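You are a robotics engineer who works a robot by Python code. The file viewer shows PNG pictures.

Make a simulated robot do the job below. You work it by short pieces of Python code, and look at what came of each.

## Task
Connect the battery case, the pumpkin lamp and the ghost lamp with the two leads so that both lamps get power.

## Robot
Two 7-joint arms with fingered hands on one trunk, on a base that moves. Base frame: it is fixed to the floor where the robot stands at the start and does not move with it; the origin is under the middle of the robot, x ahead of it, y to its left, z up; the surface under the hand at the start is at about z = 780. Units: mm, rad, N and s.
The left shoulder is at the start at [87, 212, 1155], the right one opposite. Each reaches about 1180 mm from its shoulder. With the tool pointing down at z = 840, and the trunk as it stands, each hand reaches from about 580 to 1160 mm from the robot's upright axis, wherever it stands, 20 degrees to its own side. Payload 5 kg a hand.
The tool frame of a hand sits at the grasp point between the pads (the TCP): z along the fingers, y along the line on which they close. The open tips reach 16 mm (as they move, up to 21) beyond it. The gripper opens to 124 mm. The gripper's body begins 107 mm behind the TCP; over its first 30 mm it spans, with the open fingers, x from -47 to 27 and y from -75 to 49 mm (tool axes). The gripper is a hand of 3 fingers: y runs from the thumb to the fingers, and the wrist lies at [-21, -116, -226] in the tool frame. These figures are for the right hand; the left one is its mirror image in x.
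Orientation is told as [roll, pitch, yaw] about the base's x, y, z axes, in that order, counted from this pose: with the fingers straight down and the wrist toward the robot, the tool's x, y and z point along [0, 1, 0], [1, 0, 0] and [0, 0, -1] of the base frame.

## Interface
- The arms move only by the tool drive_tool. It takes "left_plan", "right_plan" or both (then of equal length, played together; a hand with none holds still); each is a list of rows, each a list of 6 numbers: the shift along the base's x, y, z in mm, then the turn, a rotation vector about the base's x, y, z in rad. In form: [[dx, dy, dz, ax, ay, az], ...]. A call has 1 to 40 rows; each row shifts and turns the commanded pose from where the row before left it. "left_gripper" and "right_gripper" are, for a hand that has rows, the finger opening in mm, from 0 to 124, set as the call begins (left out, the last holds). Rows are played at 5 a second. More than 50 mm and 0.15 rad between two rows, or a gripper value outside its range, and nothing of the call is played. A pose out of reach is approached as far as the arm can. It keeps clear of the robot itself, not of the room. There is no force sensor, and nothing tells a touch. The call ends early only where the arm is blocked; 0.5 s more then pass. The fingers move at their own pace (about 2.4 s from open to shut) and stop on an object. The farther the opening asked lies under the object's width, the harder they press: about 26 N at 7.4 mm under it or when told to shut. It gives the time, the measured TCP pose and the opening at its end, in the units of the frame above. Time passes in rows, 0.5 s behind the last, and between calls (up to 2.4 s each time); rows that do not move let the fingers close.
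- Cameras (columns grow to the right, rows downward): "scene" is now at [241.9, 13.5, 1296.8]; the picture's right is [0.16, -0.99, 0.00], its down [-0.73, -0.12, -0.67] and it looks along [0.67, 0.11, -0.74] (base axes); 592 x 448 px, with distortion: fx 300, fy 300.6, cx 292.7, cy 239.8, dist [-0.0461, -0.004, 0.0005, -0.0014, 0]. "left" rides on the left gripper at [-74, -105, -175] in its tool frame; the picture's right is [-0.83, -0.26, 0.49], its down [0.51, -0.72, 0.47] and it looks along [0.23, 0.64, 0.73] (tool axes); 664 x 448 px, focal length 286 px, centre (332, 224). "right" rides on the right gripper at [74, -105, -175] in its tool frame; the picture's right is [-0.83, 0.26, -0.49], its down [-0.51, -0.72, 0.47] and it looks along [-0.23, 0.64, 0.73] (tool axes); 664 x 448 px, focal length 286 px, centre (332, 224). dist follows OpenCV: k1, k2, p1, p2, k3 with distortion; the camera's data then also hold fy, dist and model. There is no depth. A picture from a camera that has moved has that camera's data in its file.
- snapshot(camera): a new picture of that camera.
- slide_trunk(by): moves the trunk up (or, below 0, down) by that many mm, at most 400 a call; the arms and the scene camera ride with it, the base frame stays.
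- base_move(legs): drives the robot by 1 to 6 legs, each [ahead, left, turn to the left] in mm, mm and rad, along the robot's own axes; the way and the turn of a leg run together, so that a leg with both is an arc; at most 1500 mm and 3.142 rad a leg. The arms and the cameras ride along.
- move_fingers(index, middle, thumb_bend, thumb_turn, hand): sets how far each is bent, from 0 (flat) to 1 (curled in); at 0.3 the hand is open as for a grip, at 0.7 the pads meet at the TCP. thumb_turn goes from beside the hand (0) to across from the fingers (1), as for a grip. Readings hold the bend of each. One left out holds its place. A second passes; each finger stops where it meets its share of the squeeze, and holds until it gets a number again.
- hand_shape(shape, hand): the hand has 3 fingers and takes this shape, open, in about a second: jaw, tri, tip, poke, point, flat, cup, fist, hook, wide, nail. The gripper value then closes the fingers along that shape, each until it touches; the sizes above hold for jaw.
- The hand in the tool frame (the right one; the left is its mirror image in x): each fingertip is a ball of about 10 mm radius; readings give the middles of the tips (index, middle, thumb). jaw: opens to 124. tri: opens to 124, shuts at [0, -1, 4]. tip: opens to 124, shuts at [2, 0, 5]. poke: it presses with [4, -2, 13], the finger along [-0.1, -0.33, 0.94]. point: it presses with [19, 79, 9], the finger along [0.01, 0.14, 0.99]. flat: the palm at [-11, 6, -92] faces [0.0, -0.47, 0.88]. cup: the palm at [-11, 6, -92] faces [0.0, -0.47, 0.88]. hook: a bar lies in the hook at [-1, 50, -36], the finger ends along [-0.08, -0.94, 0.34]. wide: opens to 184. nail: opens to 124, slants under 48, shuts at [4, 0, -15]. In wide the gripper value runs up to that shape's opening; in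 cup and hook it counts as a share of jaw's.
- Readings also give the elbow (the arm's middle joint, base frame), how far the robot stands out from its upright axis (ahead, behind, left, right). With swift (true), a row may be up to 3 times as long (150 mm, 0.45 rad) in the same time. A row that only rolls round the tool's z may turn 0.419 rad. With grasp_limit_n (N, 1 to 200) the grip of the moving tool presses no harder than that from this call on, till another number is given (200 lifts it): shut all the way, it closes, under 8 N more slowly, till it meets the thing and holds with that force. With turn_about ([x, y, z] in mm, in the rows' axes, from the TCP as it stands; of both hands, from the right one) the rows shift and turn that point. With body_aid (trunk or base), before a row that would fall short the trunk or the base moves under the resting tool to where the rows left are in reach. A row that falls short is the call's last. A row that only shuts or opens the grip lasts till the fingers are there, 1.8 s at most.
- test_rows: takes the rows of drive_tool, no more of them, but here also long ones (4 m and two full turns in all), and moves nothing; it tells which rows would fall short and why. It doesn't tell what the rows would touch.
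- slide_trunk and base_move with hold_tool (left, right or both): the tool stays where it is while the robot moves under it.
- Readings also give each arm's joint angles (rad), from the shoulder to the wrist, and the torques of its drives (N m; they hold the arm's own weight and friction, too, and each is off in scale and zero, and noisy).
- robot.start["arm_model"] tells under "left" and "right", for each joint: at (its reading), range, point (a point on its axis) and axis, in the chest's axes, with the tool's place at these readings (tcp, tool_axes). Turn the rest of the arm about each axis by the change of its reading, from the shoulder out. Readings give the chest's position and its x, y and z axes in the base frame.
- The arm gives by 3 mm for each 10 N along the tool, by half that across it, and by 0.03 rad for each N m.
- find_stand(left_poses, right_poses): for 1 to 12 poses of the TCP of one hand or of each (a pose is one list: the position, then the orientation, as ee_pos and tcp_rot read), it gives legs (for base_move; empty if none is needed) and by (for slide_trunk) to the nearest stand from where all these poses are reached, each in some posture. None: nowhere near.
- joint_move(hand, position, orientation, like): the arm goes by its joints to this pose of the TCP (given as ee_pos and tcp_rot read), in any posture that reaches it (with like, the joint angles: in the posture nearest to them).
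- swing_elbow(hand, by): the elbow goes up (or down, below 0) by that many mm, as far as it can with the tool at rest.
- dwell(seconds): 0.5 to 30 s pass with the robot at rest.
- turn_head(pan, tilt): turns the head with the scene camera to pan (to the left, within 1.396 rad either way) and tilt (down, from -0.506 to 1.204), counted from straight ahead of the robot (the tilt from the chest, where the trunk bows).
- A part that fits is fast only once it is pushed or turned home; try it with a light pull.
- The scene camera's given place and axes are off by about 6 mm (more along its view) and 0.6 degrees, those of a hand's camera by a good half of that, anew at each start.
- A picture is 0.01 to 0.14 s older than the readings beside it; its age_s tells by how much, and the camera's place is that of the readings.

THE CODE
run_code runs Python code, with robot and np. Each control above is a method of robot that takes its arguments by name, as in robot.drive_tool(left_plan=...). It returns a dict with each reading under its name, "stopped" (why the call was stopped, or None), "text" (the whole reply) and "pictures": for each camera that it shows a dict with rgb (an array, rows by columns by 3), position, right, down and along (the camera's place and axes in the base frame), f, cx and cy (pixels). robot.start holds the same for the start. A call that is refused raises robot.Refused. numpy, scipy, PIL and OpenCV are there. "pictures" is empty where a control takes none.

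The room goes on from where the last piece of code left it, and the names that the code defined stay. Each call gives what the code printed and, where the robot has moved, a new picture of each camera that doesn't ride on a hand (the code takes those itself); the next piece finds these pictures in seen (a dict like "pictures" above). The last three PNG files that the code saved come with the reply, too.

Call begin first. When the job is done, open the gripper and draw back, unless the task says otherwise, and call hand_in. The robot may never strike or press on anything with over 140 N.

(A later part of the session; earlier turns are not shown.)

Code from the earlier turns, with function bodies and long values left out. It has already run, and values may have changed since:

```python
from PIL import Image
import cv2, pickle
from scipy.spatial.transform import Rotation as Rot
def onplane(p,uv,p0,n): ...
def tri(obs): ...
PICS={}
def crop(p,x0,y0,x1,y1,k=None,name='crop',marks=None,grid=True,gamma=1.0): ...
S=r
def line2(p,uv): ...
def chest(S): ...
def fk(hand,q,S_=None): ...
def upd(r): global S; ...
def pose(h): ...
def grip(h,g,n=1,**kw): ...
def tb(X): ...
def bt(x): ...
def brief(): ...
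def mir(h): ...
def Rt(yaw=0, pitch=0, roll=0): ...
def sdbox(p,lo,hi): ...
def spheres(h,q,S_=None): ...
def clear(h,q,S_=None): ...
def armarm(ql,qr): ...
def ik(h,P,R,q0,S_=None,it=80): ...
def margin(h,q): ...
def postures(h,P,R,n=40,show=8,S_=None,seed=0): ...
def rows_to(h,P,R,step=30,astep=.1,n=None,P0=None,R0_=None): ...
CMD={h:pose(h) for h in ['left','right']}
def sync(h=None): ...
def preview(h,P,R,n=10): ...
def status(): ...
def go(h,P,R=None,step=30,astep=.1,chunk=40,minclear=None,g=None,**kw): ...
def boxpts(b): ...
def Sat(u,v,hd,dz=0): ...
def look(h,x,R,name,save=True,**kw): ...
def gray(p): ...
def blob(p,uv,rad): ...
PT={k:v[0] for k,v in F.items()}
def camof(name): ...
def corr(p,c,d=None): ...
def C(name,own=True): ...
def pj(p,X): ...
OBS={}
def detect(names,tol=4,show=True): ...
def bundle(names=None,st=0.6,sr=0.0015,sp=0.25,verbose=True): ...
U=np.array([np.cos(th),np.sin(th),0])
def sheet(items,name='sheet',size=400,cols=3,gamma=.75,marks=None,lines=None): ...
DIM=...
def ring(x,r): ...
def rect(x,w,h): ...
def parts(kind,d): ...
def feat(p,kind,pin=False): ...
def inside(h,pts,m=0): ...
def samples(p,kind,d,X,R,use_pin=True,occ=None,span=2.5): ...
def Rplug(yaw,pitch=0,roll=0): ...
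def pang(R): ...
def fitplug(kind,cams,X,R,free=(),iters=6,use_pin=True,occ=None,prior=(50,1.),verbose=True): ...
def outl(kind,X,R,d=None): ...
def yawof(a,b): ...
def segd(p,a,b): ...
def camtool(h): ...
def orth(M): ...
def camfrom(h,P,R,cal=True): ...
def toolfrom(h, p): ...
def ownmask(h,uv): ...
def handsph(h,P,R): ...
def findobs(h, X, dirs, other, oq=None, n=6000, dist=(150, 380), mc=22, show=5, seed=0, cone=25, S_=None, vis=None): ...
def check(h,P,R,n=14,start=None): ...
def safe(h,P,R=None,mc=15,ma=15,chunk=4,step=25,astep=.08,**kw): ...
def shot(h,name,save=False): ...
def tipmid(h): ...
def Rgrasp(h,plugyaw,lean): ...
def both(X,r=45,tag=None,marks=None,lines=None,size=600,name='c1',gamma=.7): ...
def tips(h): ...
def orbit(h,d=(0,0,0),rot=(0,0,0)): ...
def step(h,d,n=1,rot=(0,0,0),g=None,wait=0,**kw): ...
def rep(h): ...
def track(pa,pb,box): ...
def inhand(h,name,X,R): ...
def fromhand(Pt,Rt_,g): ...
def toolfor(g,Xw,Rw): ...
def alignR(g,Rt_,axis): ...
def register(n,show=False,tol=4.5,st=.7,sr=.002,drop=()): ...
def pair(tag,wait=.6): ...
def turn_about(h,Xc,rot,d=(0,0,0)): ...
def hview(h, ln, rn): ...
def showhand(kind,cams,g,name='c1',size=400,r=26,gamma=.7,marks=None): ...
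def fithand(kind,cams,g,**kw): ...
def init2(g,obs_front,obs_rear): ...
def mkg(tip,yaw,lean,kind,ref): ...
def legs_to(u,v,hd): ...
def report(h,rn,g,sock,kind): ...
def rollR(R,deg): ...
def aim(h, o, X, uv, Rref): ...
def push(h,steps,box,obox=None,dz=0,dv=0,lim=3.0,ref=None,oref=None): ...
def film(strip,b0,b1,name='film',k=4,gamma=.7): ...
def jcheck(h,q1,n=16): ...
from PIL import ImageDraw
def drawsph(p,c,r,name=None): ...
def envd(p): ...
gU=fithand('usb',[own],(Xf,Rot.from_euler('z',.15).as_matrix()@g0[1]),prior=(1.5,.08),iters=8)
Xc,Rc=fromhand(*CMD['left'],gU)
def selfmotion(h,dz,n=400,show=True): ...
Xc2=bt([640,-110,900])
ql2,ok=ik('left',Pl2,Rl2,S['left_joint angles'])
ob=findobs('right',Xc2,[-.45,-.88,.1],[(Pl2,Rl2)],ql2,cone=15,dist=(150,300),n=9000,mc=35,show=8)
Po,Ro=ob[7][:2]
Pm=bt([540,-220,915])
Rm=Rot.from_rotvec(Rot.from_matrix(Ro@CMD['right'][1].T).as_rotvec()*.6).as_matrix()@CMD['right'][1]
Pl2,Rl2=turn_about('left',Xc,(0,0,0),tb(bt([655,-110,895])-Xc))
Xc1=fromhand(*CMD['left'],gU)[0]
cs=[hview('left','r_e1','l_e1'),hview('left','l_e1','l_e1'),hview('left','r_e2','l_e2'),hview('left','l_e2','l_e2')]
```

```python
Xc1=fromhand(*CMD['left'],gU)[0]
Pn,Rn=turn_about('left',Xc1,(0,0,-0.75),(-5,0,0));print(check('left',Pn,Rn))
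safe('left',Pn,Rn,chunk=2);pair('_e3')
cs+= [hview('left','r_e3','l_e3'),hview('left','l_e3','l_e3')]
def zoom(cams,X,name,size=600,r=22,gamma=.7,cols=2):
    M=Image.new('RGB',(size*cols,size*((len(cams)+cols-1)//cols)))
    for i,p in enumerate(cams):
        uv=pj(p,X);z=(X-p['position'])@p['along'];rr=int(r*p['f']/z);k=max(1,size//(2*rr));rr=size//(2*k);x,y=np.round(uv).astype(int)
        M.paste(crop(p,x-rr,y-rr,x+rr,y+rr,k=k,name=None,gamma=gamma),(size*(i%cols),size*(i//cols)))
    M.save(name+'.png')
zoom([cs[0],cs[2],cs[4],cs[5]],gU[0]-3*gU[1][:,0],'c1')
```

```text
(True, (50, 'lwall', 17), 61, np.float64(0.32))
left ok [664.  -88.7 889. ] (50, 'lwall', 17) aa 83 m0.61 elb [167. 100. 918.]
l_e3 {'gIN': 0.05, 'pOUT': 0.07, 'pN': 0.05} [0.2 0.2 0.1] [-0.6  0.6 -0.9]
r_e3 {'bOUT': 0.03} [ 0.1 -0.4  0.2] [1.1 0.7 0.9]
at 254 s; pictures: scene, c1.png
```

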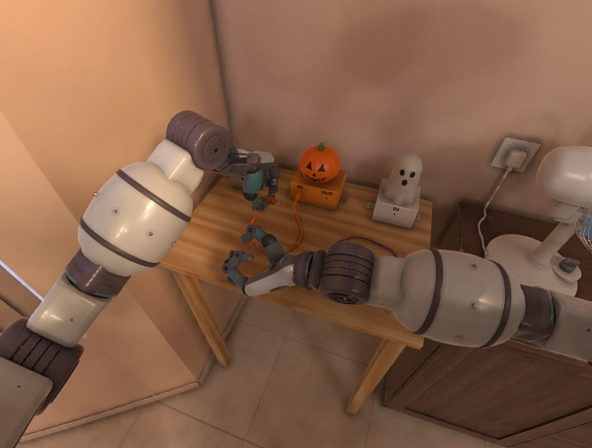

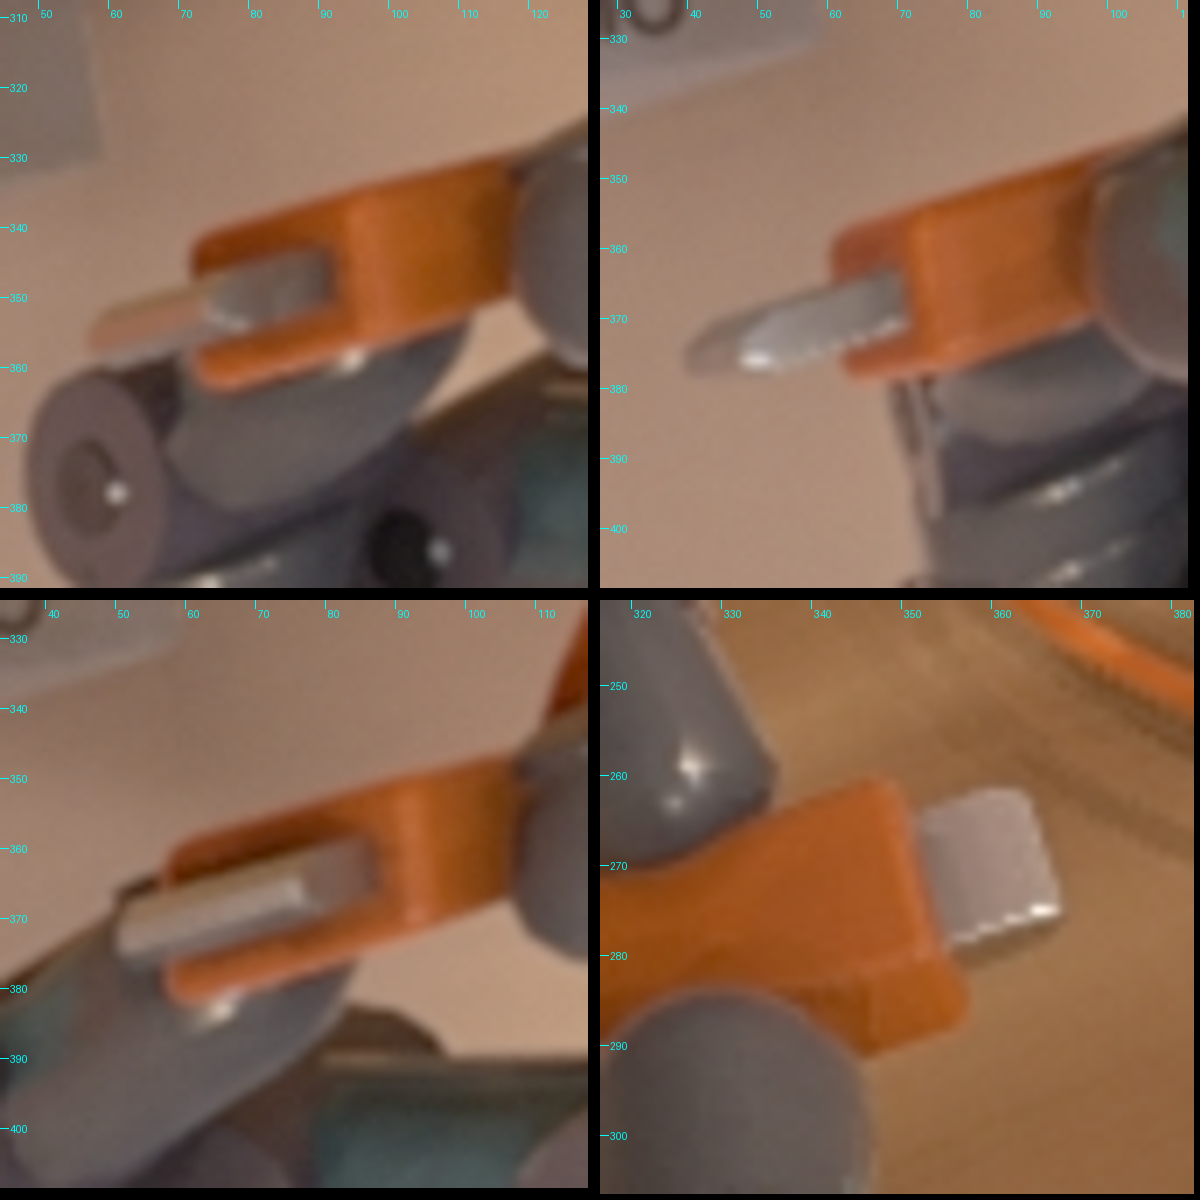

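```python
def uang(g):
    R=g[1];a=R[:,0];return np.round([np.degrees(np.arctan2(-a[1],-a[0])),np.degrees(np.arcsin(a[2])),np.degrees(np.arcsin(R[2,1]))],1)
occo=lambda q:(q[1]>278 and q[0]<346) or q[0]<314
oc=[lambda q:q[0]>115,occo,lambda q:q[0]>96,occo,lambda q:q[0]>105,occo]
g1=(gU[0]+np.array([2,0,0.5]),gU[1])
res_=[]
for i in range(3):
    g=fithand('usb',cs[2*i:2*i+2],g1,occ=oc[2*i:2*i+2],use_pin=False,iters=10);print(uang(g));res_.append(g)
gA=fithand('usb',cs,res_[1],occ=oc,use_pin=False,iters=10);print(uang(gA))
showhand('usb',cs,gA,size=400,r=20)
```

```text
usb front [-21.73  -2.67  -7.75] tip [-30.91  -3.25  -6.17] yaw -176.4 lean 9.7 [114, 127]
[3.6 9.7 9.6]
usb front [-22.06  -3.16  -8.65] tip [-31.2   -3.57  -6.87] yaw -177.4 lean 11.0 [101, 129]
[ 2.6 11.   9. ]
usb front [-21.92  -3.5   -8.61] tip [-31.1   -4.33  -7.22] yaw -174.8 lean 8.6 [128, 120]
[5.2 8.6 6.6]
usb front [-21.98  -3.16  -8.5 ] tip [-31.17  -3.78  -7.04] yaw -176.1 lean 9.0 [105, 129, 103, 128, 125, 128]
[3.9 9.  7.2]
at 254 s; pictures: c1.png
```

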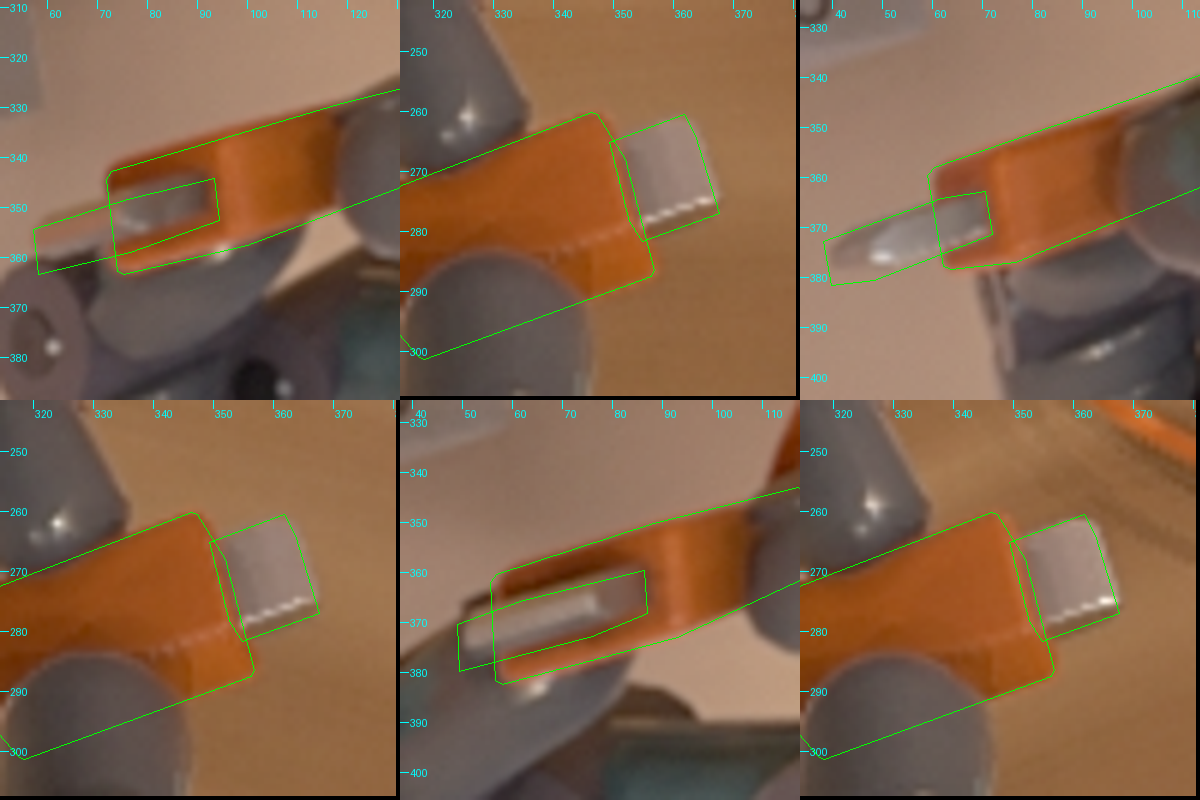

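```python
def usbwire(g,tp=2.5,th_=1.5,tw=10.5):
    d=DIM['usb'];L=[]
    def rc(x,w,h): return np.array([[x,w/2,h/2],[x,-w/2,h/2],[x,-w/2,-h/2],[x,w/2,-h/2],[x,w/2,h/2]])
    A=[rc(0,d['W'],d['H']),rc(-d['L'],d['W'],d['H'])];B=[rc(0,12,4.5),rc(d['Lp']-tp,12,4.5),rc(d['Lp'],tw,th_)]
    L+=A+B+[np.array([a[i] for a in A]) for i in range(4)]+[np.array([b[i] for b in B]) for i in range(4)]
    return [g[0]+l@g[1].T for l in L]
def wires(cams,W,X,name='c1',size=600,r=20,cols=2,gamma=.7):
    M=Image.new('RGB',(size*cols,size*((len(cams)+cols-1)//cols)))
    for i,p in enumerate(cams):
        uv=pj(p,X);z=(X-p['position'])@p['along'];rr=int(r*p['f']/z);k=max(1,size//(2*rr));rr=size//(2*k);x,y=np.round(uv).astype(int)
        im=crop(p,x-rr,y-rr,x+rr,y+rr,k=k,name=None,gamma=gamma);d=ImageDraw.Draw(im)
        for w in W: d.line([((a-(x-rr)+.5)*k,(b-(y-rr)+.5)*k) for a,b in pj(p,w)],fill=(0,255,0))
        M.paste(im,(size*(i%cols),size*(i//cols)))
    M.save(name+'.png')
wires([cs[0],cs[2],cs[4],cs[5]],usbwire(gA),gU[0]-3*gU[1][:,0],r=22)
```

```text
at 254 s; pictures: c1.png
```

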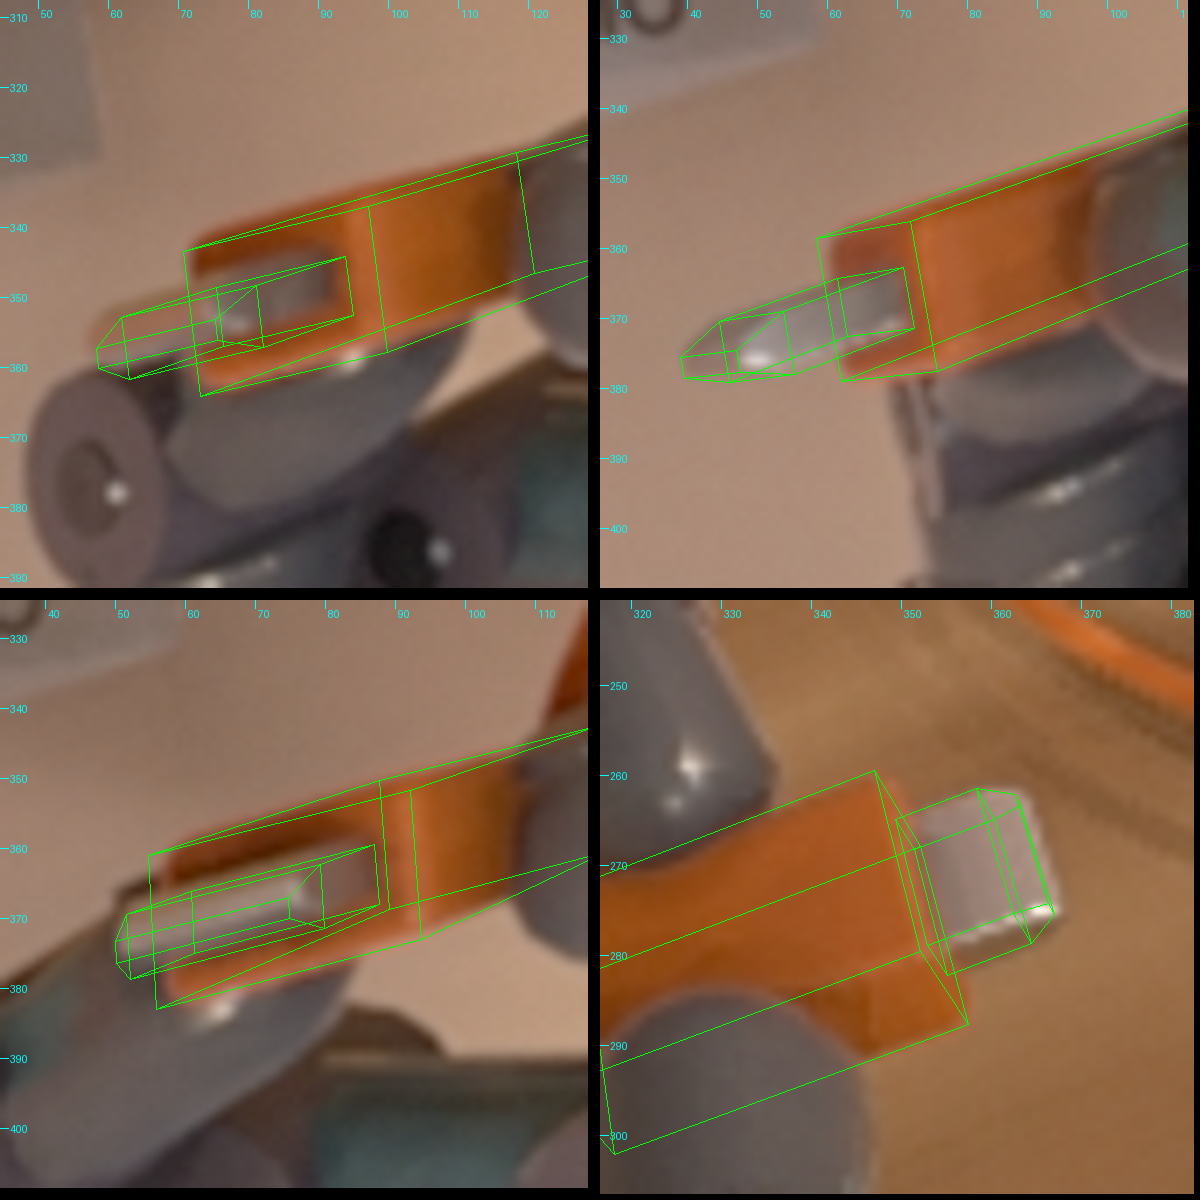

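```python
tipU,e=tri([(cs[0],(65.4,353.7)),(cs[2],(43,375.3)),(cs[4],(63.3,367.5)),(cs[5],(365.8,269.3)),(cs[5],(365.8,269.3))]);print(tipU,e)
def mku(tip,yaw,lean,roll):
    y,l=np.radians([yaw,lean]);a=np.array([-np.cos(l)*np.cos(y),-np.cos(l)*np.sin(y),np.sin(l)])
    b=np.cross([0,0,-1.],a);b/=np.linalg.norm(b);c=np.cross(a,b);R=np.array([a,b,c]).T
    R=R@Rot.from_euler('x',-np.radians(roll)).as_matrix()
    return np.array(tip)-a*DIM['usb']['Lp'],R
gB=mku(tipU,3.2,12,7.3);print(uang(gB),gB[0])
wires([cs[0],cs[2],cs[4],cs[5]],usbwire(gB),gU[0]-3*gU[1][:,0],r=22)
Pi,Ri=toolfor(gB,PT['bOUT'],Rplug(0));print(tb(Pi),tb(Ri.T))
preview('left',Pi-50*U+[0,0,20],Ri,6)
```

```text
[-31.201  -4.014  -5.68 ] [array([0.7, 0.5]), array([-0.9, -1.1]), array([-1.1,  1.5]), array([-0.1,  0.3]), array([-0.1,  0.3])]
[ 3.2 12.   7.1] [-22.095  -3.505  -7.619]
[786.787  60.924 809.241] [[-0.977 -0.029 -0.213]
 [-0.055  0.992  0.115]
 [ 0.208  0.124 -0.97 ]]
 0.2 True [ 1.16  0.42 -0.62  1.8   0.55 -1.42  0.66] m0.59 (61, 'lwall', 17) aa 92
 0.3 True [ 1.15  0.39 -0.62  1.78  0.33 -1.48  0.88] m0.53 (77, 'lwall', 17) aa 81
 0.5 True [ 1.14  0.34 -0.63  1.74  0.14 -1.57  1.08] m0.44 (84, 'bat', 6) aa 57
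 0.7 True [ 1.16  0.27 -0.63  1.65 -0.04 -1.66  1.26] m0.35 (78, 'bat', 6) aa 34
 0.8 True [ 1.19  0.2  -0.62  1.53 -0.19 -1.75  1.44] m0.26 (66, 'lwall', 5) aa 16
 1.0 True [ 1.23  0.13 -0.6   1.36 -0.31 -1.83  1.62] m0.18 (47, 'lwall', 6) aa -2
at 254 s; pictures: c1.png
```

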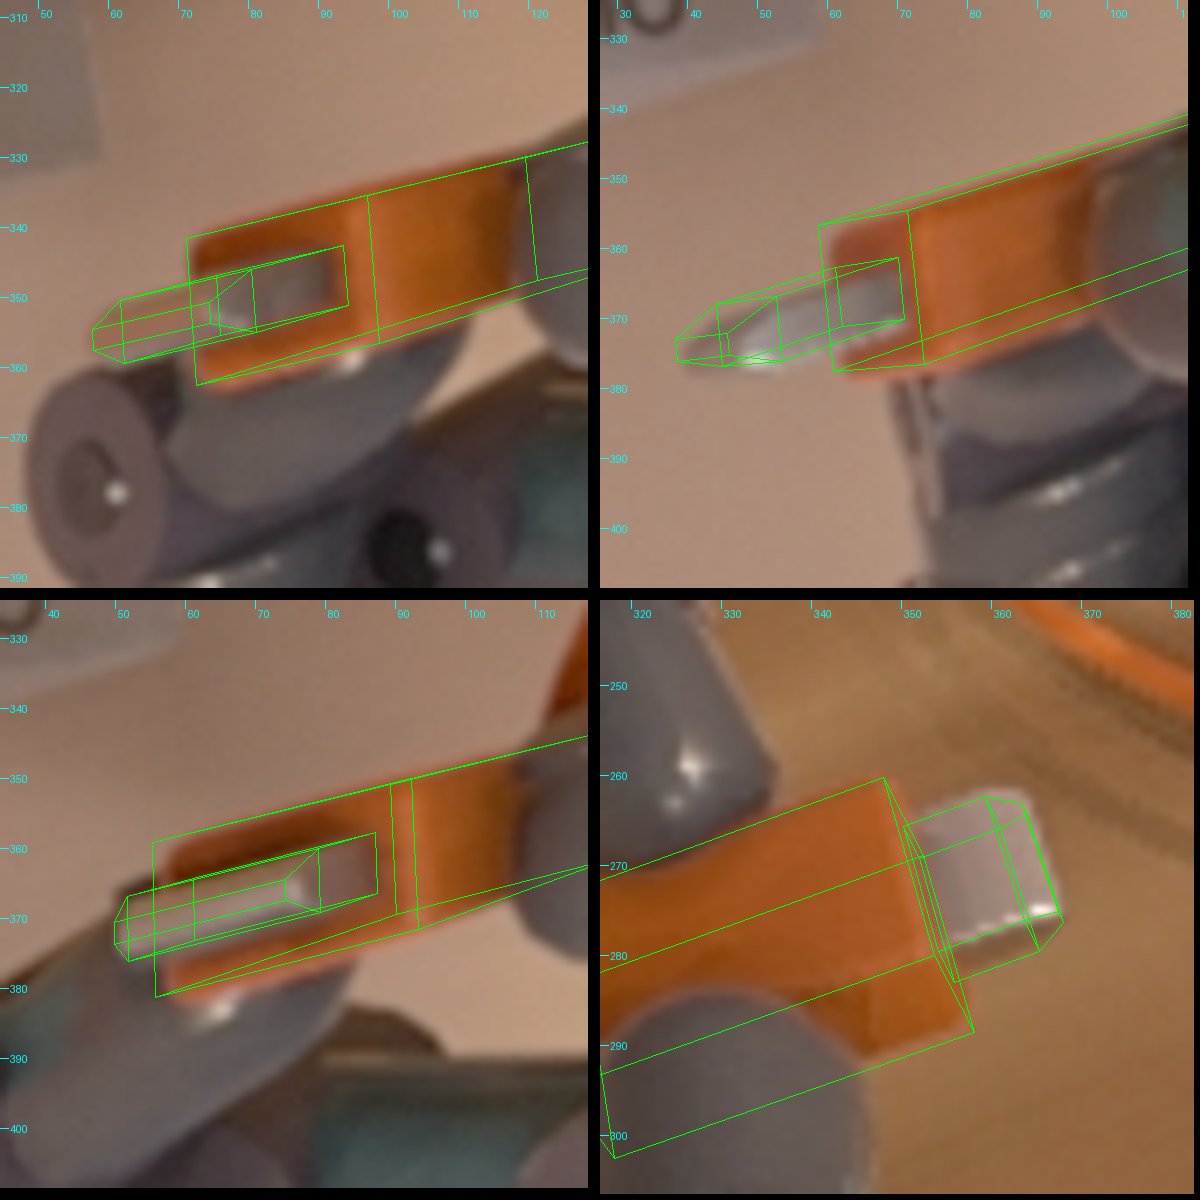

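```python
gB=mku([-31.2,-3.6,-6.1],3.2,12,7.0)
Pi,Ri=toolfor(gB,PT['bOUT'],Rplug(0))
qL,ok=ik('left',Pi-20*U,Ri,[1.23,0.05,-0.5,1.3,-0.35,-1.8,1.6]);print(qL,ok,tb(fk('left',qL)[2][[3,5]]))
ob=findobs('right',PT['bOUT']-20*U,[-.62,-.78,.08],[(Pi,Ri),(Pi-50*U,Ri)],qL,cone=10,dist=(200,400),n=16000,mc=28,show=10)
```

```text
[ 1.25   0.051 -0.534  1.221 -0.378 -1.732  1.61 ] True [[ 275.206  -46.797  910.455]
 [ 705.418  -81.952 1010.501]]
0 sc265 tcp [ 728. -176.  961.] z [ 0.72  0.69 -0.07] D398 uv [ 68. 357.] dir [-0.56 -0.83  0.08] aa33 (32, 'table', 21) q [ 1.41  0.83 -1.52  1.77 -1.63 -0.97  2.31]
1 sc296 tcp [ 750. -156.  920.] z [ 0.65  0.7  -0.3 ] D380 uv [135. 359.] dir [-0.63 -0.75  0.2 ] aa32 (37, 'table', 21) q [ 1.18  0.73 -1.2   1.79 -1.22 -0.83  2.33]
2 sc303 tcp [ 725. -203.  907.] z [ 0.82  0.34 -0.46] D395 uv [ 71. 243.] dir [-0.71 -0.68  0.18] aa55 (28, 'table', 18) q [ 0.59  0.24 -0.4   1.97 -0.92 -0.53  1.06]
3 sc394 tcp [ 740. -129.  896.] z [ 0.41  0.77 -0.48] D386 uv [213. 328.] dir [-0.61 -0.71  0.36] aa29 (39, 'pumpkin', 6) q [ 0.99  0.61 -0.87  1.84 -0.61 -0.62  2.  ]
at 254 s; pictures: none, as the robot has not moved
```

```python
o=camfrom('right',*CMD['right'],cal=False)['position'];print(tb(o))
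for oo,uv in [((560,-330,885),(80,340)),((575,-330,885),(70,340)),((560,-350,885),(70,340))]:
    Pa,Ra=aim('right',bt(oo),PT['bOUT'],uv,CMD['right'][1]);q,ok=ik('right',Pa,Ra,S['right_joint angles'])
    print(tb(Pa).round(),q.round(2),ok,check('right',Pa,Ra),armarm(qL,q))
```

```text
[ 536.661 -291.481  909.566]
[ 529. -115.  876.] [ 1.34  0.85 -1.4   2.11 -2.37  0.3   1.09] True (True, (28, 'table', 5), 83, np.float64(0.37)) (31, (np.int64(18), np.int64(8)))
[ 534. -117.  877.] [ 1.46  0.87 -1.53  2.09 -2.24  0.2   1.01] True (True, (29, 'table', 5), 83, np.float64(0.37)) (31, (np.int64(18), np.int64(8)))
[ 520. -137.  878.] [ 1.4   0.91 -1.49  2.14 -2.3   0.21  1.02] True (True, (30, 'table', 5), 84, np.float64(0.37)) (47, (np.int64(18), np.int64(8)))
at 254 s; pictures: none, as the robot has not moved
```

```python
safe('right',Pa,Ra,chunk=2,mc=22)
Pm=bt([690,0,860]);Rm=Rot.from_rotvec(Rot.from_matrix(Ri@CMD['left'][1].T).as_rotvec()*.7).as_matrix()@CMD['left'][1]
safe('left',Pm,Rm,chunk=2,mc=25,ma=20)
safe('left',Pi-45*U+[0,0,5],Ri,chunk=2,mc=20,ma=20);status()
ln,rn=pair('_f1')
X,R,tip=report('left',ln,gB,'bOUT','usb')
sheet([(ln,tip,45),(rn,tip,45)],'c1',size=600,lines=outl('usb',X,R),marks=np.array([PT['bOUT']]))
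Image.fromarray(PICS[rn]['rgb']).resize((1328,896)).save('full.png')
Image.fromarray(PICS[ln]['rgb']).resize((1328,896)).save('full2.png')
```

```text
right ok [ 520.6 -138.1  878.2] (29, 'table', 5) aa 114 m0.38 elb [ 480. -811. 1040.]
left ok [688.6   1.  860.7] (98, 'lwall', 5) aa 99 m0.26 elb [191.  30. 880.]
left ok [741.6  61.2 814.2] (46, 'lwall', 6) aa 59 m0.21 elb [255. -21. 906.]
left [741.6  61.2 814.2] gap 9.9 elb [255. -21. 906.] q [ 1.23  0.12 -0.6   1.33 -0.3  -1.8   1.64] m0.21 (46, 'lwall', 6)
right [ 520.8 -138.1  878.3] gap 26.7 elb [ 483. -813. 1042.] q [ 1.41  0.92 -1.5   2.14 -2.32  0.2   1.05] m0.38 (31, 'table', 5)
aa 59 t 266.7
l_f1 no marks
r_f1 {'bOUT': 0.02} [-0.1 -0.2 -0.1] [ 0.4 -0.6  0.6]
tip-sock [-36.03   1.49   5.36] ang [-0.04 -0.15 -0.09] tool-cmd [-0.39  1.49  0.43]
at 267 s; pictures: scene, c1.png, full.png, full2.png
```

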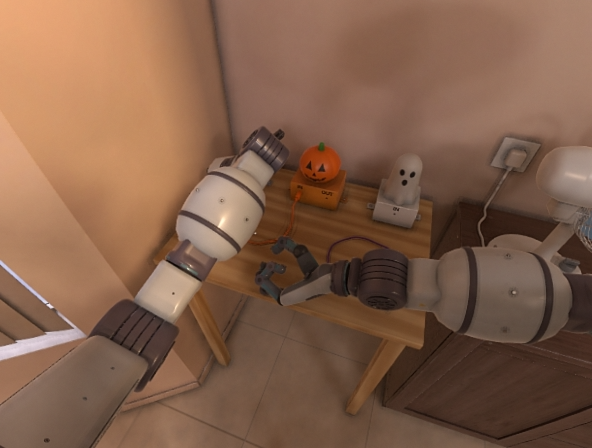

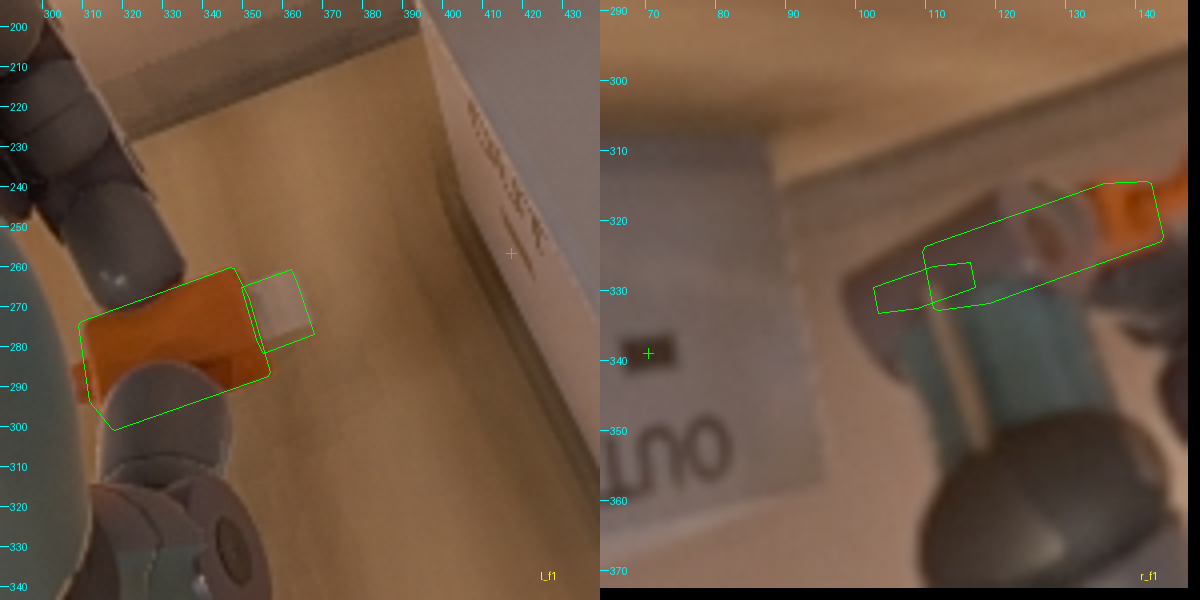

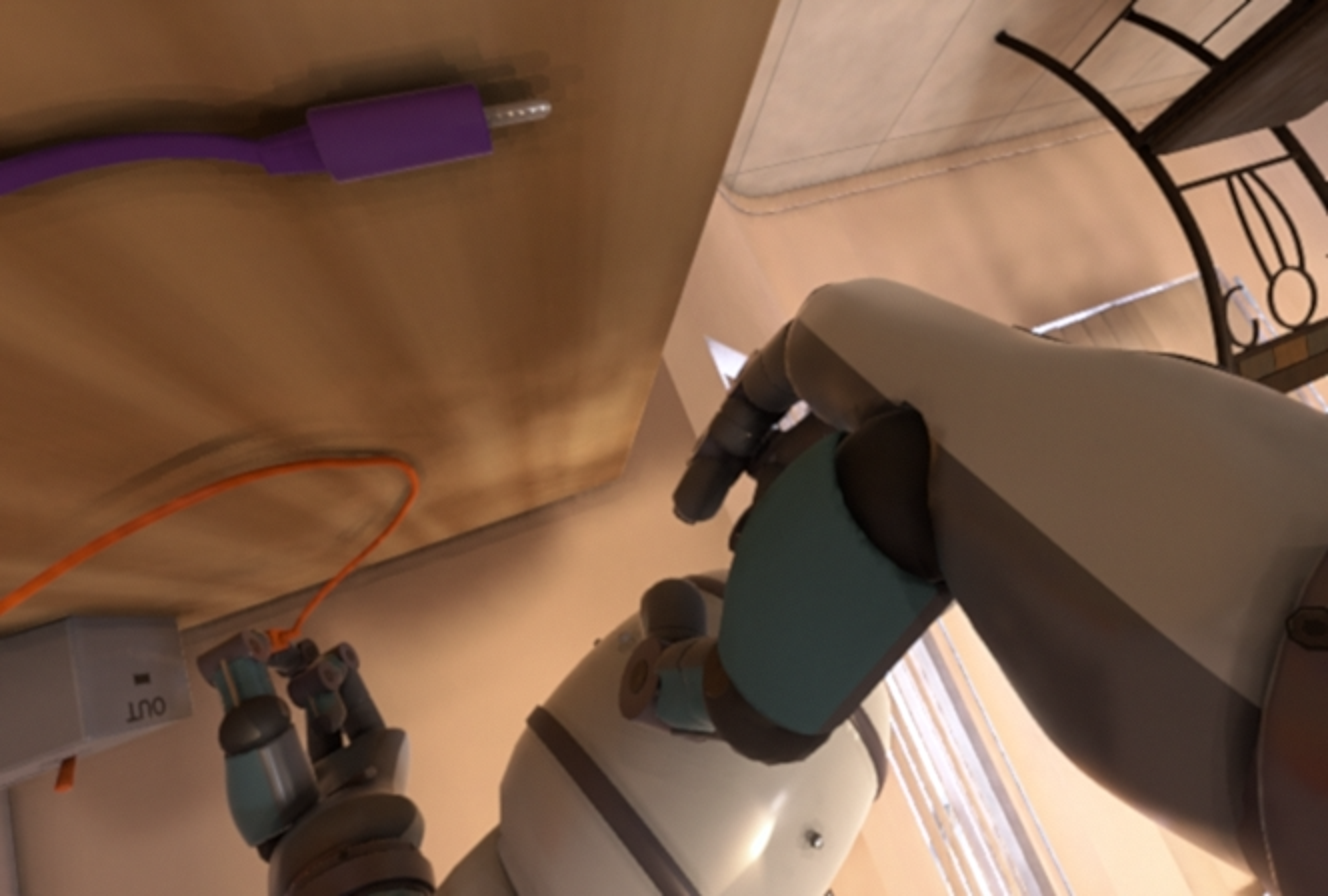

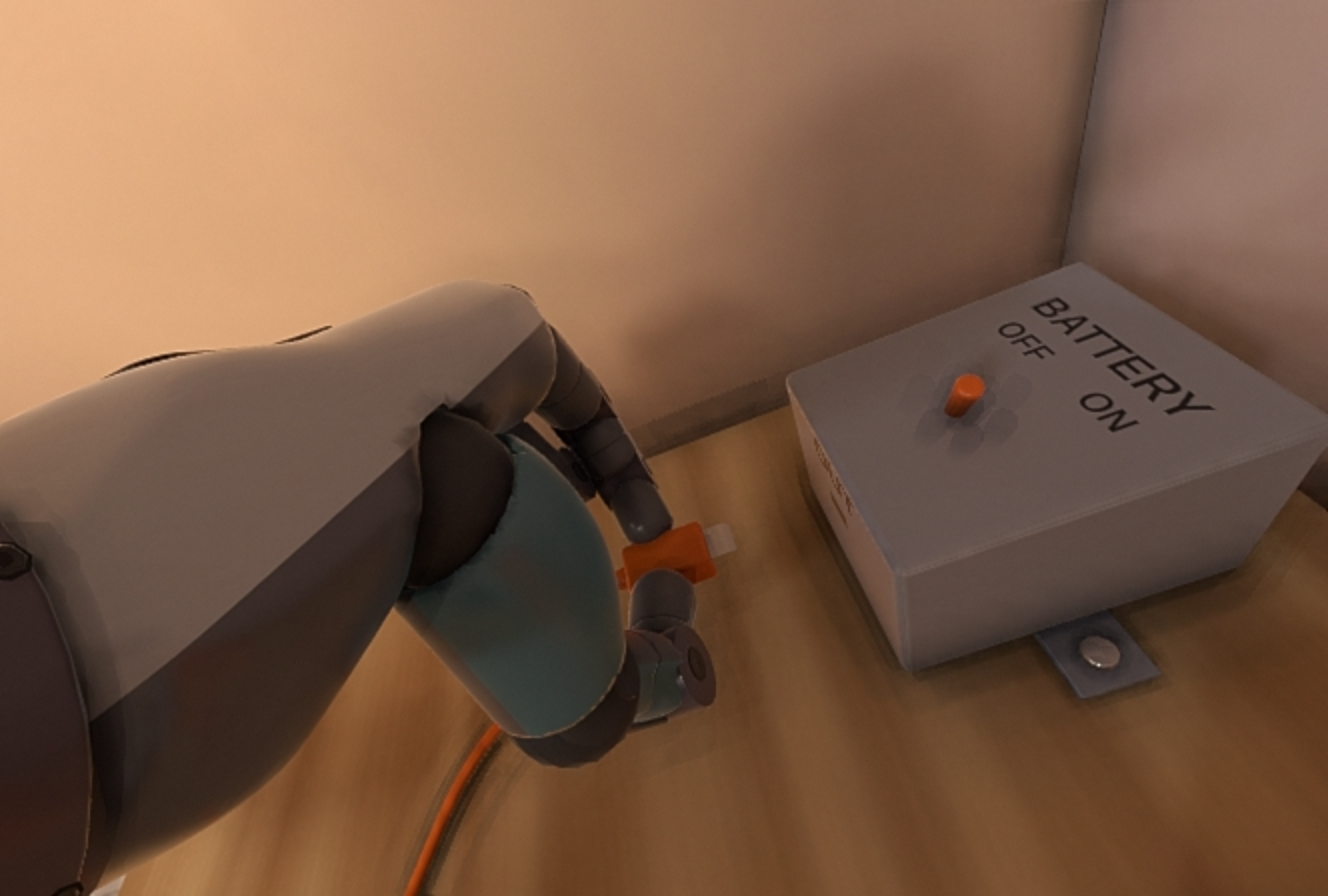

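```python
PATCH={}
def addpatch(k,ref,uv,p0,n,ax,half):
    X=onplane(C(ref),uv,bt(p0),bt(n));PT[k]=X;PATCH[k]=dict(ref=ref,uv=np.array(uv,float),n=bt(np.array(n,float)),ax=[bt(np.array(a,float)) for a in ax],half=half)
def patchobs(n,k,tol=4):
    d=PATCH[k];p=C(n);pr=C(d['ref']);X=PT[k]
    if n==d['ref']: return d['uv'],1.
    v=p['position']-X
    if v@d['n']/np.linalg.norm(v)<.2 or -v@p['along']<40: return None
    cs_=np.array([X+a*d['half'][0]*d['ax'][0]+b*d['half'][1]*d['ax'][1] for a,b in[(-1,-1),(1,-1),(1,1),(-1,1)]])
    q=pj(p,cs_);qr=pj(pr,cs_)+(d['uv']-pj(pr,X));x0,y0=np.floor(q.min(0)).astype(int);x1,y1=np.ceil(q.max(0)).astype(int)+1;m=6
    if x0<m or y0<m or x1>664-m or y1>448-m: return None
    k_=3;H=cv2.getPerspectiveTransform(((q-[x0,y0]+.5)*k_-.5).astype(np.float32),qr.astype(np.float32))
    sz=((x1-x0)*k_,(y1-y0)*k_);tpl=cv2.warpPerspective(gray(pr).astype(np.float32),H,sz,flags=cv2.INTER_CUBIC|cv2.WARP_INVERSE_MAP)
    tpl=cv2.GaussianBlur(tpl,(0,0),k_*.6)
    mask=np.zeros(sz[::-1],np.uint8);cv2.fillConvexPoly(mask,np.round((q-[x0,y0]+.5)*k_-.5).astype(np.int32),1)
    img=cv2.resize(gray(p).astype(np.float32)[y0-m:y1+m,x0-m:x1+m],None,fx=k_,fy=k_,interpolation=cv2.INTER_CUBIC)
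    r=np.nan_to_num(cv2.matchTemplate(img,tpl,cv2.TM_CCOEFF_NORMED,mask=mask.astype(np.float32)));j,i=np.unravel_index(r.argmax(),r.shape)
    if not(0<i<r.shape[1]-1 and 0<j<r.shape[0]-1) or r[j,i]<.8: return None
    di=.5*(r[j,i-1]-r[j,i+1])/(r[j,i-1]-2*r[j,i]+r[j,i+1]);dj=.5*(r[j-1,i]-r[j+1,i])/(r[j-1,i]-2*r[j,i]+r[j+1,i])
    off=np.array([i+di,j+dj])/k_-m
    if np.linalg.norm(off)>tol: return None
    return pj(p,X)+off,r[j,i]
_detect=detect
def detect(names,tol=4,show=True):
    _detect(names,tol,show)
    for n in names:
        for k in PATCH:
            o=patchobs(n,k,tol)
            if o is not None: OBS[n][k]=o[0]
top=dict(p0=[0,0,848],n=[0,0,1],ax=[[0,1,0],[1,0,0]]);fr=dict(p0=[807,0,0],n=[-1,0,0],ax=[[0,1,0],[0,0,1]])
addpatch('tOFF','l_f1',(513,170),half=(12,6),**top);addpatch('tON','l_f1',(555,206),half=(11,6),**top)
addpatch('tBA','l_f1',(532,160),half=(13,6),**top);addpatch('tRY','l_f1',(587,197),half=(13,6),**top)
addpatch('fB','l5',(169,409),half=(18,7.5),**fr);addpatch('fPO','l_b2',(600,76),half=(17,7),**fr)
addpatch('fPI','l_b6',(514,163),half=(9,6.5),**fr);addpatch('fG','l5',(509,145),half=(10,7),**fr)
def hop(h,d,tag,rot=(0,0,0)):
    P,R=CMD[h];safe(h,P+bt(np.array(d,float)),Rot.from_rotvec(bt(np.array(rot,float))).as_matrix()@R,chunk=2,ma=15);return pair(tag,.5)
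hop('left',(-35,0,0),'_f2');hop('left',(0,-15,10),'_f3',(0,-.2,0));hop('left',(40,15,-15),'_f4',(0,.2,0))
for n in ['l_f1','l_f2','l_f3','l_f4']: register(n)
zoom([C(n) for n in ['l_f1','l_f2','l_f3','l_f4']],PT['bOUT'],'c1',r=20,size=500)
print([pj(C(n),PT['bOUT']).round(1) for n in ['l_f1','l_f2','l_f3','l_f4']])
```

```text
left ok [706.6  61.9 815.1] (44, 'lwall', 6) aa 69 m0.16 elb [227.  -8. 887.]
l_f2 {'tOFF': 0.08, 'tON': 0.08, 'tBA': 0.03} [-0.2 -0.4  0.5] [ 0.2 -0.7 -0.3]
r_f2 {'bOUT': 0.05, 'fB': 0.07} [-0.1 -0.1 -0. ] [ 0.2 -0.4  0.5]
left ok [704.9  48.  825.5] (59, 'lwall', 6) aa 54 m0.25 elb [197.  -9. 861.]
l_f3 {'tOFF': 0.08, 'tON': 0.04, 'tBA': 0.06, 'tRY': 0.09} [0.3 0.4 0.1] [-0.3  0.7  1.1]
r_f3 {'bOUT': 0.04, 'fB': 0.02} [-0.1 -0.2 -0. ] [ 0.4 -0.4  0.5]
left ok [744.9  63.2 810.8] (44, 'lwall', 6) aa 59 m0.22 elb [261. -21. 903.]
l_f4 {'tOFF': 0.04, 'tON': 0.05, 'tBA': 0.03, 'tRY': 0.05} [-0.1  0.5 -0.1] [-0.3 -0.2  0.4]
r_f4 {'bOUT': 0.05, 'fB': 0.03} [-0.2 -0.1 -0.1] [ 0.3 -0.7  0.5]
l_f1 {'tOFF': 0.0, 'tON': 0.0, 'tBA': 0.0, 'tRY': 0.0} [0. 0. 0.] [0. 0. 0.]
l_f2 {'tOFF': 0.08, 'tON': 0.08, 'tBA': 0.03} [-0.2 -0.4  0.5] [ 0.2 -0.7 -0.3]
l_f3 {'tOFF': 0.08, 'tON': 0.04, 'tBA': 0.06, 'tRY': 0.09} [0.3 0.4 0.1] [-0.3  0.7  1.1]
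l_f4 {'tOFF': 0.04, 'tON': 0.05, 'tBA': 0.03, 'tRY': 0.05} [-0.1  0.5 -0.1] [-0.3 -0.2  0.4]
[array([417.3, 257. ]), array([469.4, 240. ]), array([455.3, 250.9]), array([411.1, 256.7])]
at 273 s; pictures: scene, c1.png
```

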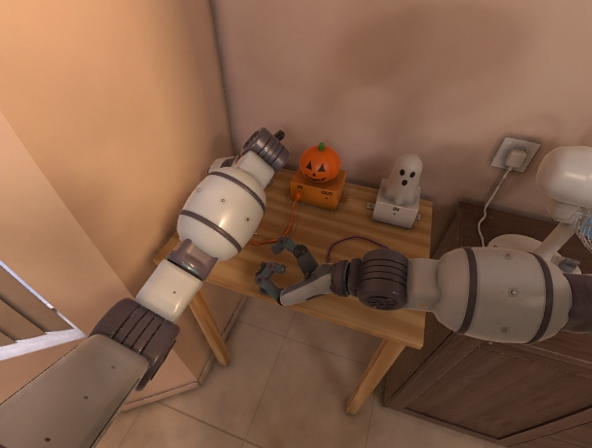

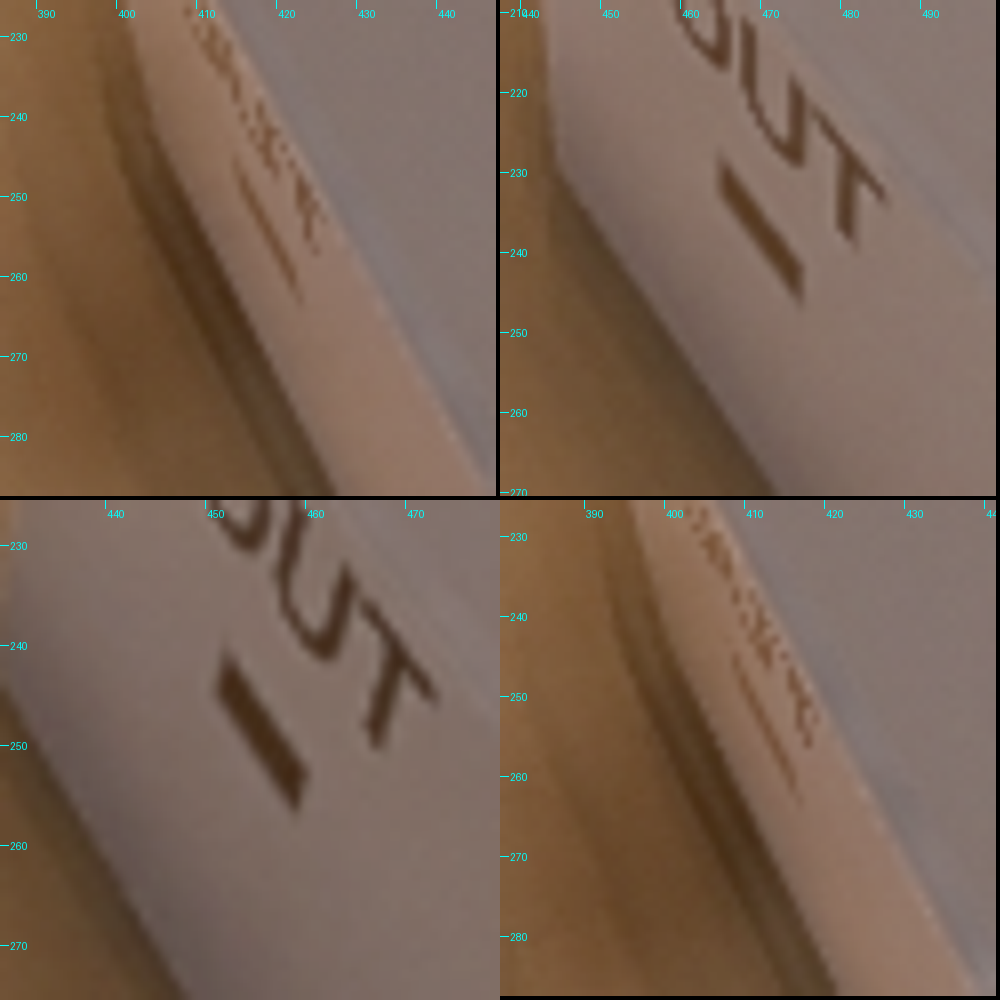

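```python
use=['l0','l1','l2','l3','l4','l5','l6','l7','l8','r0','r1','r3','r4','r5','r6','l_a2','l_a4','l_b1','l_b2','l_b6','l_c1','l_d1','l_e1','l_e2','l_e3','l_f1','l_f2','l_f3','l_f4','r_e1','r_f1','r_c1']
for n in use:
    for k in PATCH:
        o=patchobs(n,k,5)
        if o is not None: OBS[n][k]=o[0]
for n,uv in [('l_f2',(470.2,237.3)),('l_f3',(455.5,248.7)),('l_f1',(418.7,254)),('l_f4',(412.6,253.6))]:
    b=blob(PICS[n],uv,9);print(n,b);OBS[n]['bOUT']=b[0] if b is not None and np.linalg.norm(b[0]-uv)<1 else np.array(uv)
old={k:v.copy() for k,v in PT.items()}
for n in use: print(n,list(OBS[n]))
bundle(use)
```

```text
l_f2 (array([470.192, 237.393]), np.float64(3.9442864611020294), np.float64(52.48749336525797))
l_f3 (array([455.667, 248.862]), np.float64(3.8788033868908243), np.float64(59.4173283599317))
l_f1 (array([419.037, 254.531]), np.float64(2.401950600466464), np.float64(26.6666922365129))
l_f4 None
l0 ['gL', 'gR', 'gM', 'tOFF', 'tON', 'tBA', 'tRY', 'fPO', 'fG']
l1 ['gL', 'gR', 'gM', 'fPO', 'fPI', 'fG']
l2 ['pIN', 'gL', 'gR', 'gM', 'pN', 'fPO', 'fPI', 'fG']
l3 ['pIN', 'gL', 'gR', 'gM', 'pN', 'tON', 'fPO', 'fPI', 'fG']
l4 ['pOUT', 'pIN', 'gL', 'gM', 'pN', 'fPO', 'fPI']
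l5 ['gIN', 'pOUT', 'bOUT', 'gL', 'gR', 'gM', 'fB', 'fPO', 'fG']
l6 ['gIN', 'pIN', 'gL', 'gR', 'gM', 'pN', 'fPI', 'fG']
l7 ['gIN', 'pOUT', 'fG']
l8 ['gIN', 'pOUT', 'pIN', 'gL', 'gR', 'gM', 'pN', 'fPO', 'fPI', 'fG']
r0 ['gIN', 'pOUT', 'gL', 'gR', 'gM', 'fPO', 'fG']
r1 ['gIN', 'pOUT', 'pIN', 'gL', 'gR', 'gM', 'tRY', 'fPO', 'fPI', 'fG']
r3 ['gIN', 'pOUT', 'pIN', 'bOUT', 'gL', 'gR', 'gM', 'pN', 'tOFF', 'tON', 'tBA', 'tRY', 'fB', 'fPO', 'fPI', 'fG']
r4 ['gIN', 'pOUT', 'pIN', 'pN', 'fPO', 'fPI', 'fG']
r5 ['gIN', 'pOUT', 'pIN', 'pN', 'fPO', 'fPI']
r6 ['gIN', 'pOUT', 'fPO', 'fG']
l_a2 ['gIN', 'pOUT', 'pIN', 'bOUT', 'pN', 'fB', 'fPI', 'fG']
l_a4 ['gIN', 'pOUT', 'bOUT', 'pN', 'fB', 'fPI', 'fG']
l_b1 ['pOUT', 'bOUT', 'fB', 'fPO']
l_b2 ['pOUT', 'pIN', 'bOUT', 'pN', 'fPO']
l_b6 ['pOUT', 'bOUT', 'pN', 'fB', 'fPO', 'fPI']
l_c1 ['gIN', 'pOUT', 'bOUT', 'gL', 'gM', 'fPO', 'fPI', 'fG']
l_d1 ['pOUT', 'pN', 'tON', 'tBA', 'tRY', 'fPO', 'fPI']
l_e1 ['pOUT', 'pN', 'tRY', 'fPO', 'fPI']
l_e2 ['pOUT', 'bOUT', 'pN', 'tOFF', 'tON', 'tBA', 'tRY', 'fB', 'fPO', 'fPI']
l_e3 ['gIN', 'pOUT', 'pN', 'fPO', 'fPI', 'fG']
l_f1 ['tOFF', 'tON', 'tBA', 'tRY', 'bOUT']
l_f2 ['tOFF', 'tON', 'tBA', 'fB', 'bOUT']
l_f3 ['tOFF', 'tON', 'tBA', 'tRY', 'fB', 'bOUT']
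l_f4 ['tOFF', 'tON', 'tBA', 'tRY', 'bOUT']
r_e1 ['bOUT', 'fB']
r_f1 ['bOUT', 'fB']
r_c1 ['gL']
left [-3.024 -0.99   2.071] [ 6.643  4.161 -5.953] sd [0.41 0.4  0.4 ] [0.9 1.  1. ]
right [-1.414  0.51   0.737] [1.137 3.016 0.517] sd [0.72 0.68 0.56] [1.5 1.5 1.3]
gIN [ 807.61 -390.97  819.84] [0.46 0.4  0.48]
pOUT [ 807.71 -201.11  819.98] [0.32 0.29 0.37]
pIN [ 807.73 -121.12  820.1 ] [0.33 0.33 0.38]
bOUT [808.09  58.77 820.21] [0.33 0.38 0.38]
gL [ 830.94 -378.64  935.73] [0.39 0.42 0.49]
gR [ 830.92 -403.41  935.65] [0.42 0.44 0.51]
gM [ 826.23 -390.92  911.77] [0.41 0.42 0.49]
pN [ 805.18 -161.16  891.6 ] [0.31 0.29 0.38]
tOFF [880.81  75.23 848.15] [0.51 0.8  0.67]
tON [880.45  38.62 848.44] [0.48 0.58 0.57]
tBA [894.38  77.49 848.25] [0.53 0.78 0.62]
tRY [896.33  37.11 848.44] [0.53 0.61 0.58]
fB [808.42  58.23 838.05] [0.34 0.42 0.39]
fPO [ 808.   -201.89  839.52] [0.31 0.29 0.37]
fPI [ 808.17 -121.16  837.79] [0.31 0.3  0.37]
fG [ 807.96 -390.97  837.07] [0.41 0.4  0.47]
l0 [-0.54 -0.15 -0.42] [-0.7 -1.2 -0.5] max px 0.16
l1 [ 0.08 -0.2   0.01] [0.8 0.1 0.2] max px 0.06
l2 [-0.47  0.   -0.42] [-0.1 -0.7  0.1] max px 0.1
l3 [ 0.11 -0.32 -0.1 ] [ 0.9  0.5 -0.2] max px 0.16
l4 [-0.02  0.13  0.36] [-0.4 -0.4  0.3] max px 0.07
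l5 [-0.03  0.46  0.34] [-0.6 -0.  -0. ] max px 0.07
l6 [ 0.17 -0.35 -0.57] [0.4 0.8 2.1] max px 0.18
l7 [0.11 0.09 0.2 ] [-0.4  0.3 -0.2] max px 0.1
l8 [-0.11  0.08 -0.2 ] [ 0. -0. -0.] max px 0.11
r0 [-0.41 -0.26  0.14] [ 0.7 -0.2 -0.3] max px 0.16
r1 [ 0.39  0.29 -0.16] [-0.2  0.3 -0.5] max px 0.22
r3 [0.22 0.05 0.18] [ 0.5  0.4 -1.2] max px 0.17
r4 [-0.29  0.71  0.09] [-2.  -0.4  0.2] max px 0.12
r5 [-0.15 -0.46 -0.33] [ 0.9 -0.6  0.1] max px 0.08
r6 [ 0.03  0.08 -0.18] [-0.8  0.1  0.6] max px 0.15
l_a2 [ 0.58 -0.11  0.11] [ 0.   1.5 -0.3] max px 0.12
l_a4 [ 0.03 -0.21  0.1 ] [ 0.2  0.1 -0.7] max px 0.11
l_b1 [-0.17 -0.18  0.14] [ 0.4 -0.5 -0.4] max px 0.04
l_b2 [-0.17 -0.05  0.42] [ 0.2 -0.  -0.3] max px 0.14
l_b6 [-0.12 -0.39  0.06] [ 0.7 -0.2 -0. ] max px 0.24
l_c1 [0.3  0.16 0.01] [-0.4  0.8 -0.2] max px 0.11
l_d1 [ 0.17  0.38 -0.25] [-0.5 -0.6 -0.6] max px 0.17
l_e1 [0.29 0.08 0.25] [-0.3  0.6 -0.2] max px 0.13
l_e2 [-0.56 -0.09  0.27] [ 0.8 -1.1 -0. ] max px 0.16
l_e3 [-0.05  0.05  0.08] [-0.1 -0.1 -0.4] max px 0.05
l_f1 [-0.11 -0.01 -0.26] [0.4 0.  1.1] max px 0.23
l_f2 [-0.05 -0.4   0.33] [ 0.2 -0.4 -0.1] max px 0.08
l_f3 [ 0.58  0.5  -0.15] [-0.6  0.8  0.3] max px 0.09
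l_f4 [-0.13  0.56 -0.28] [-0.6  0.1  0. ] max px 0.16
r_e1 [ 0.16 -0.36  0.28] [0.9 0.9 0.6] max px 0.05
r_f1 [-0.13 -0.1  -0.09] [ 0.1 -0.4  0.3] max px 0.06
r_c1 [0.12 0.13 0.09] [-0.4  0.2  0.1] max px 0.02
at 273 s; pictures: none, as the robot has not moved
```

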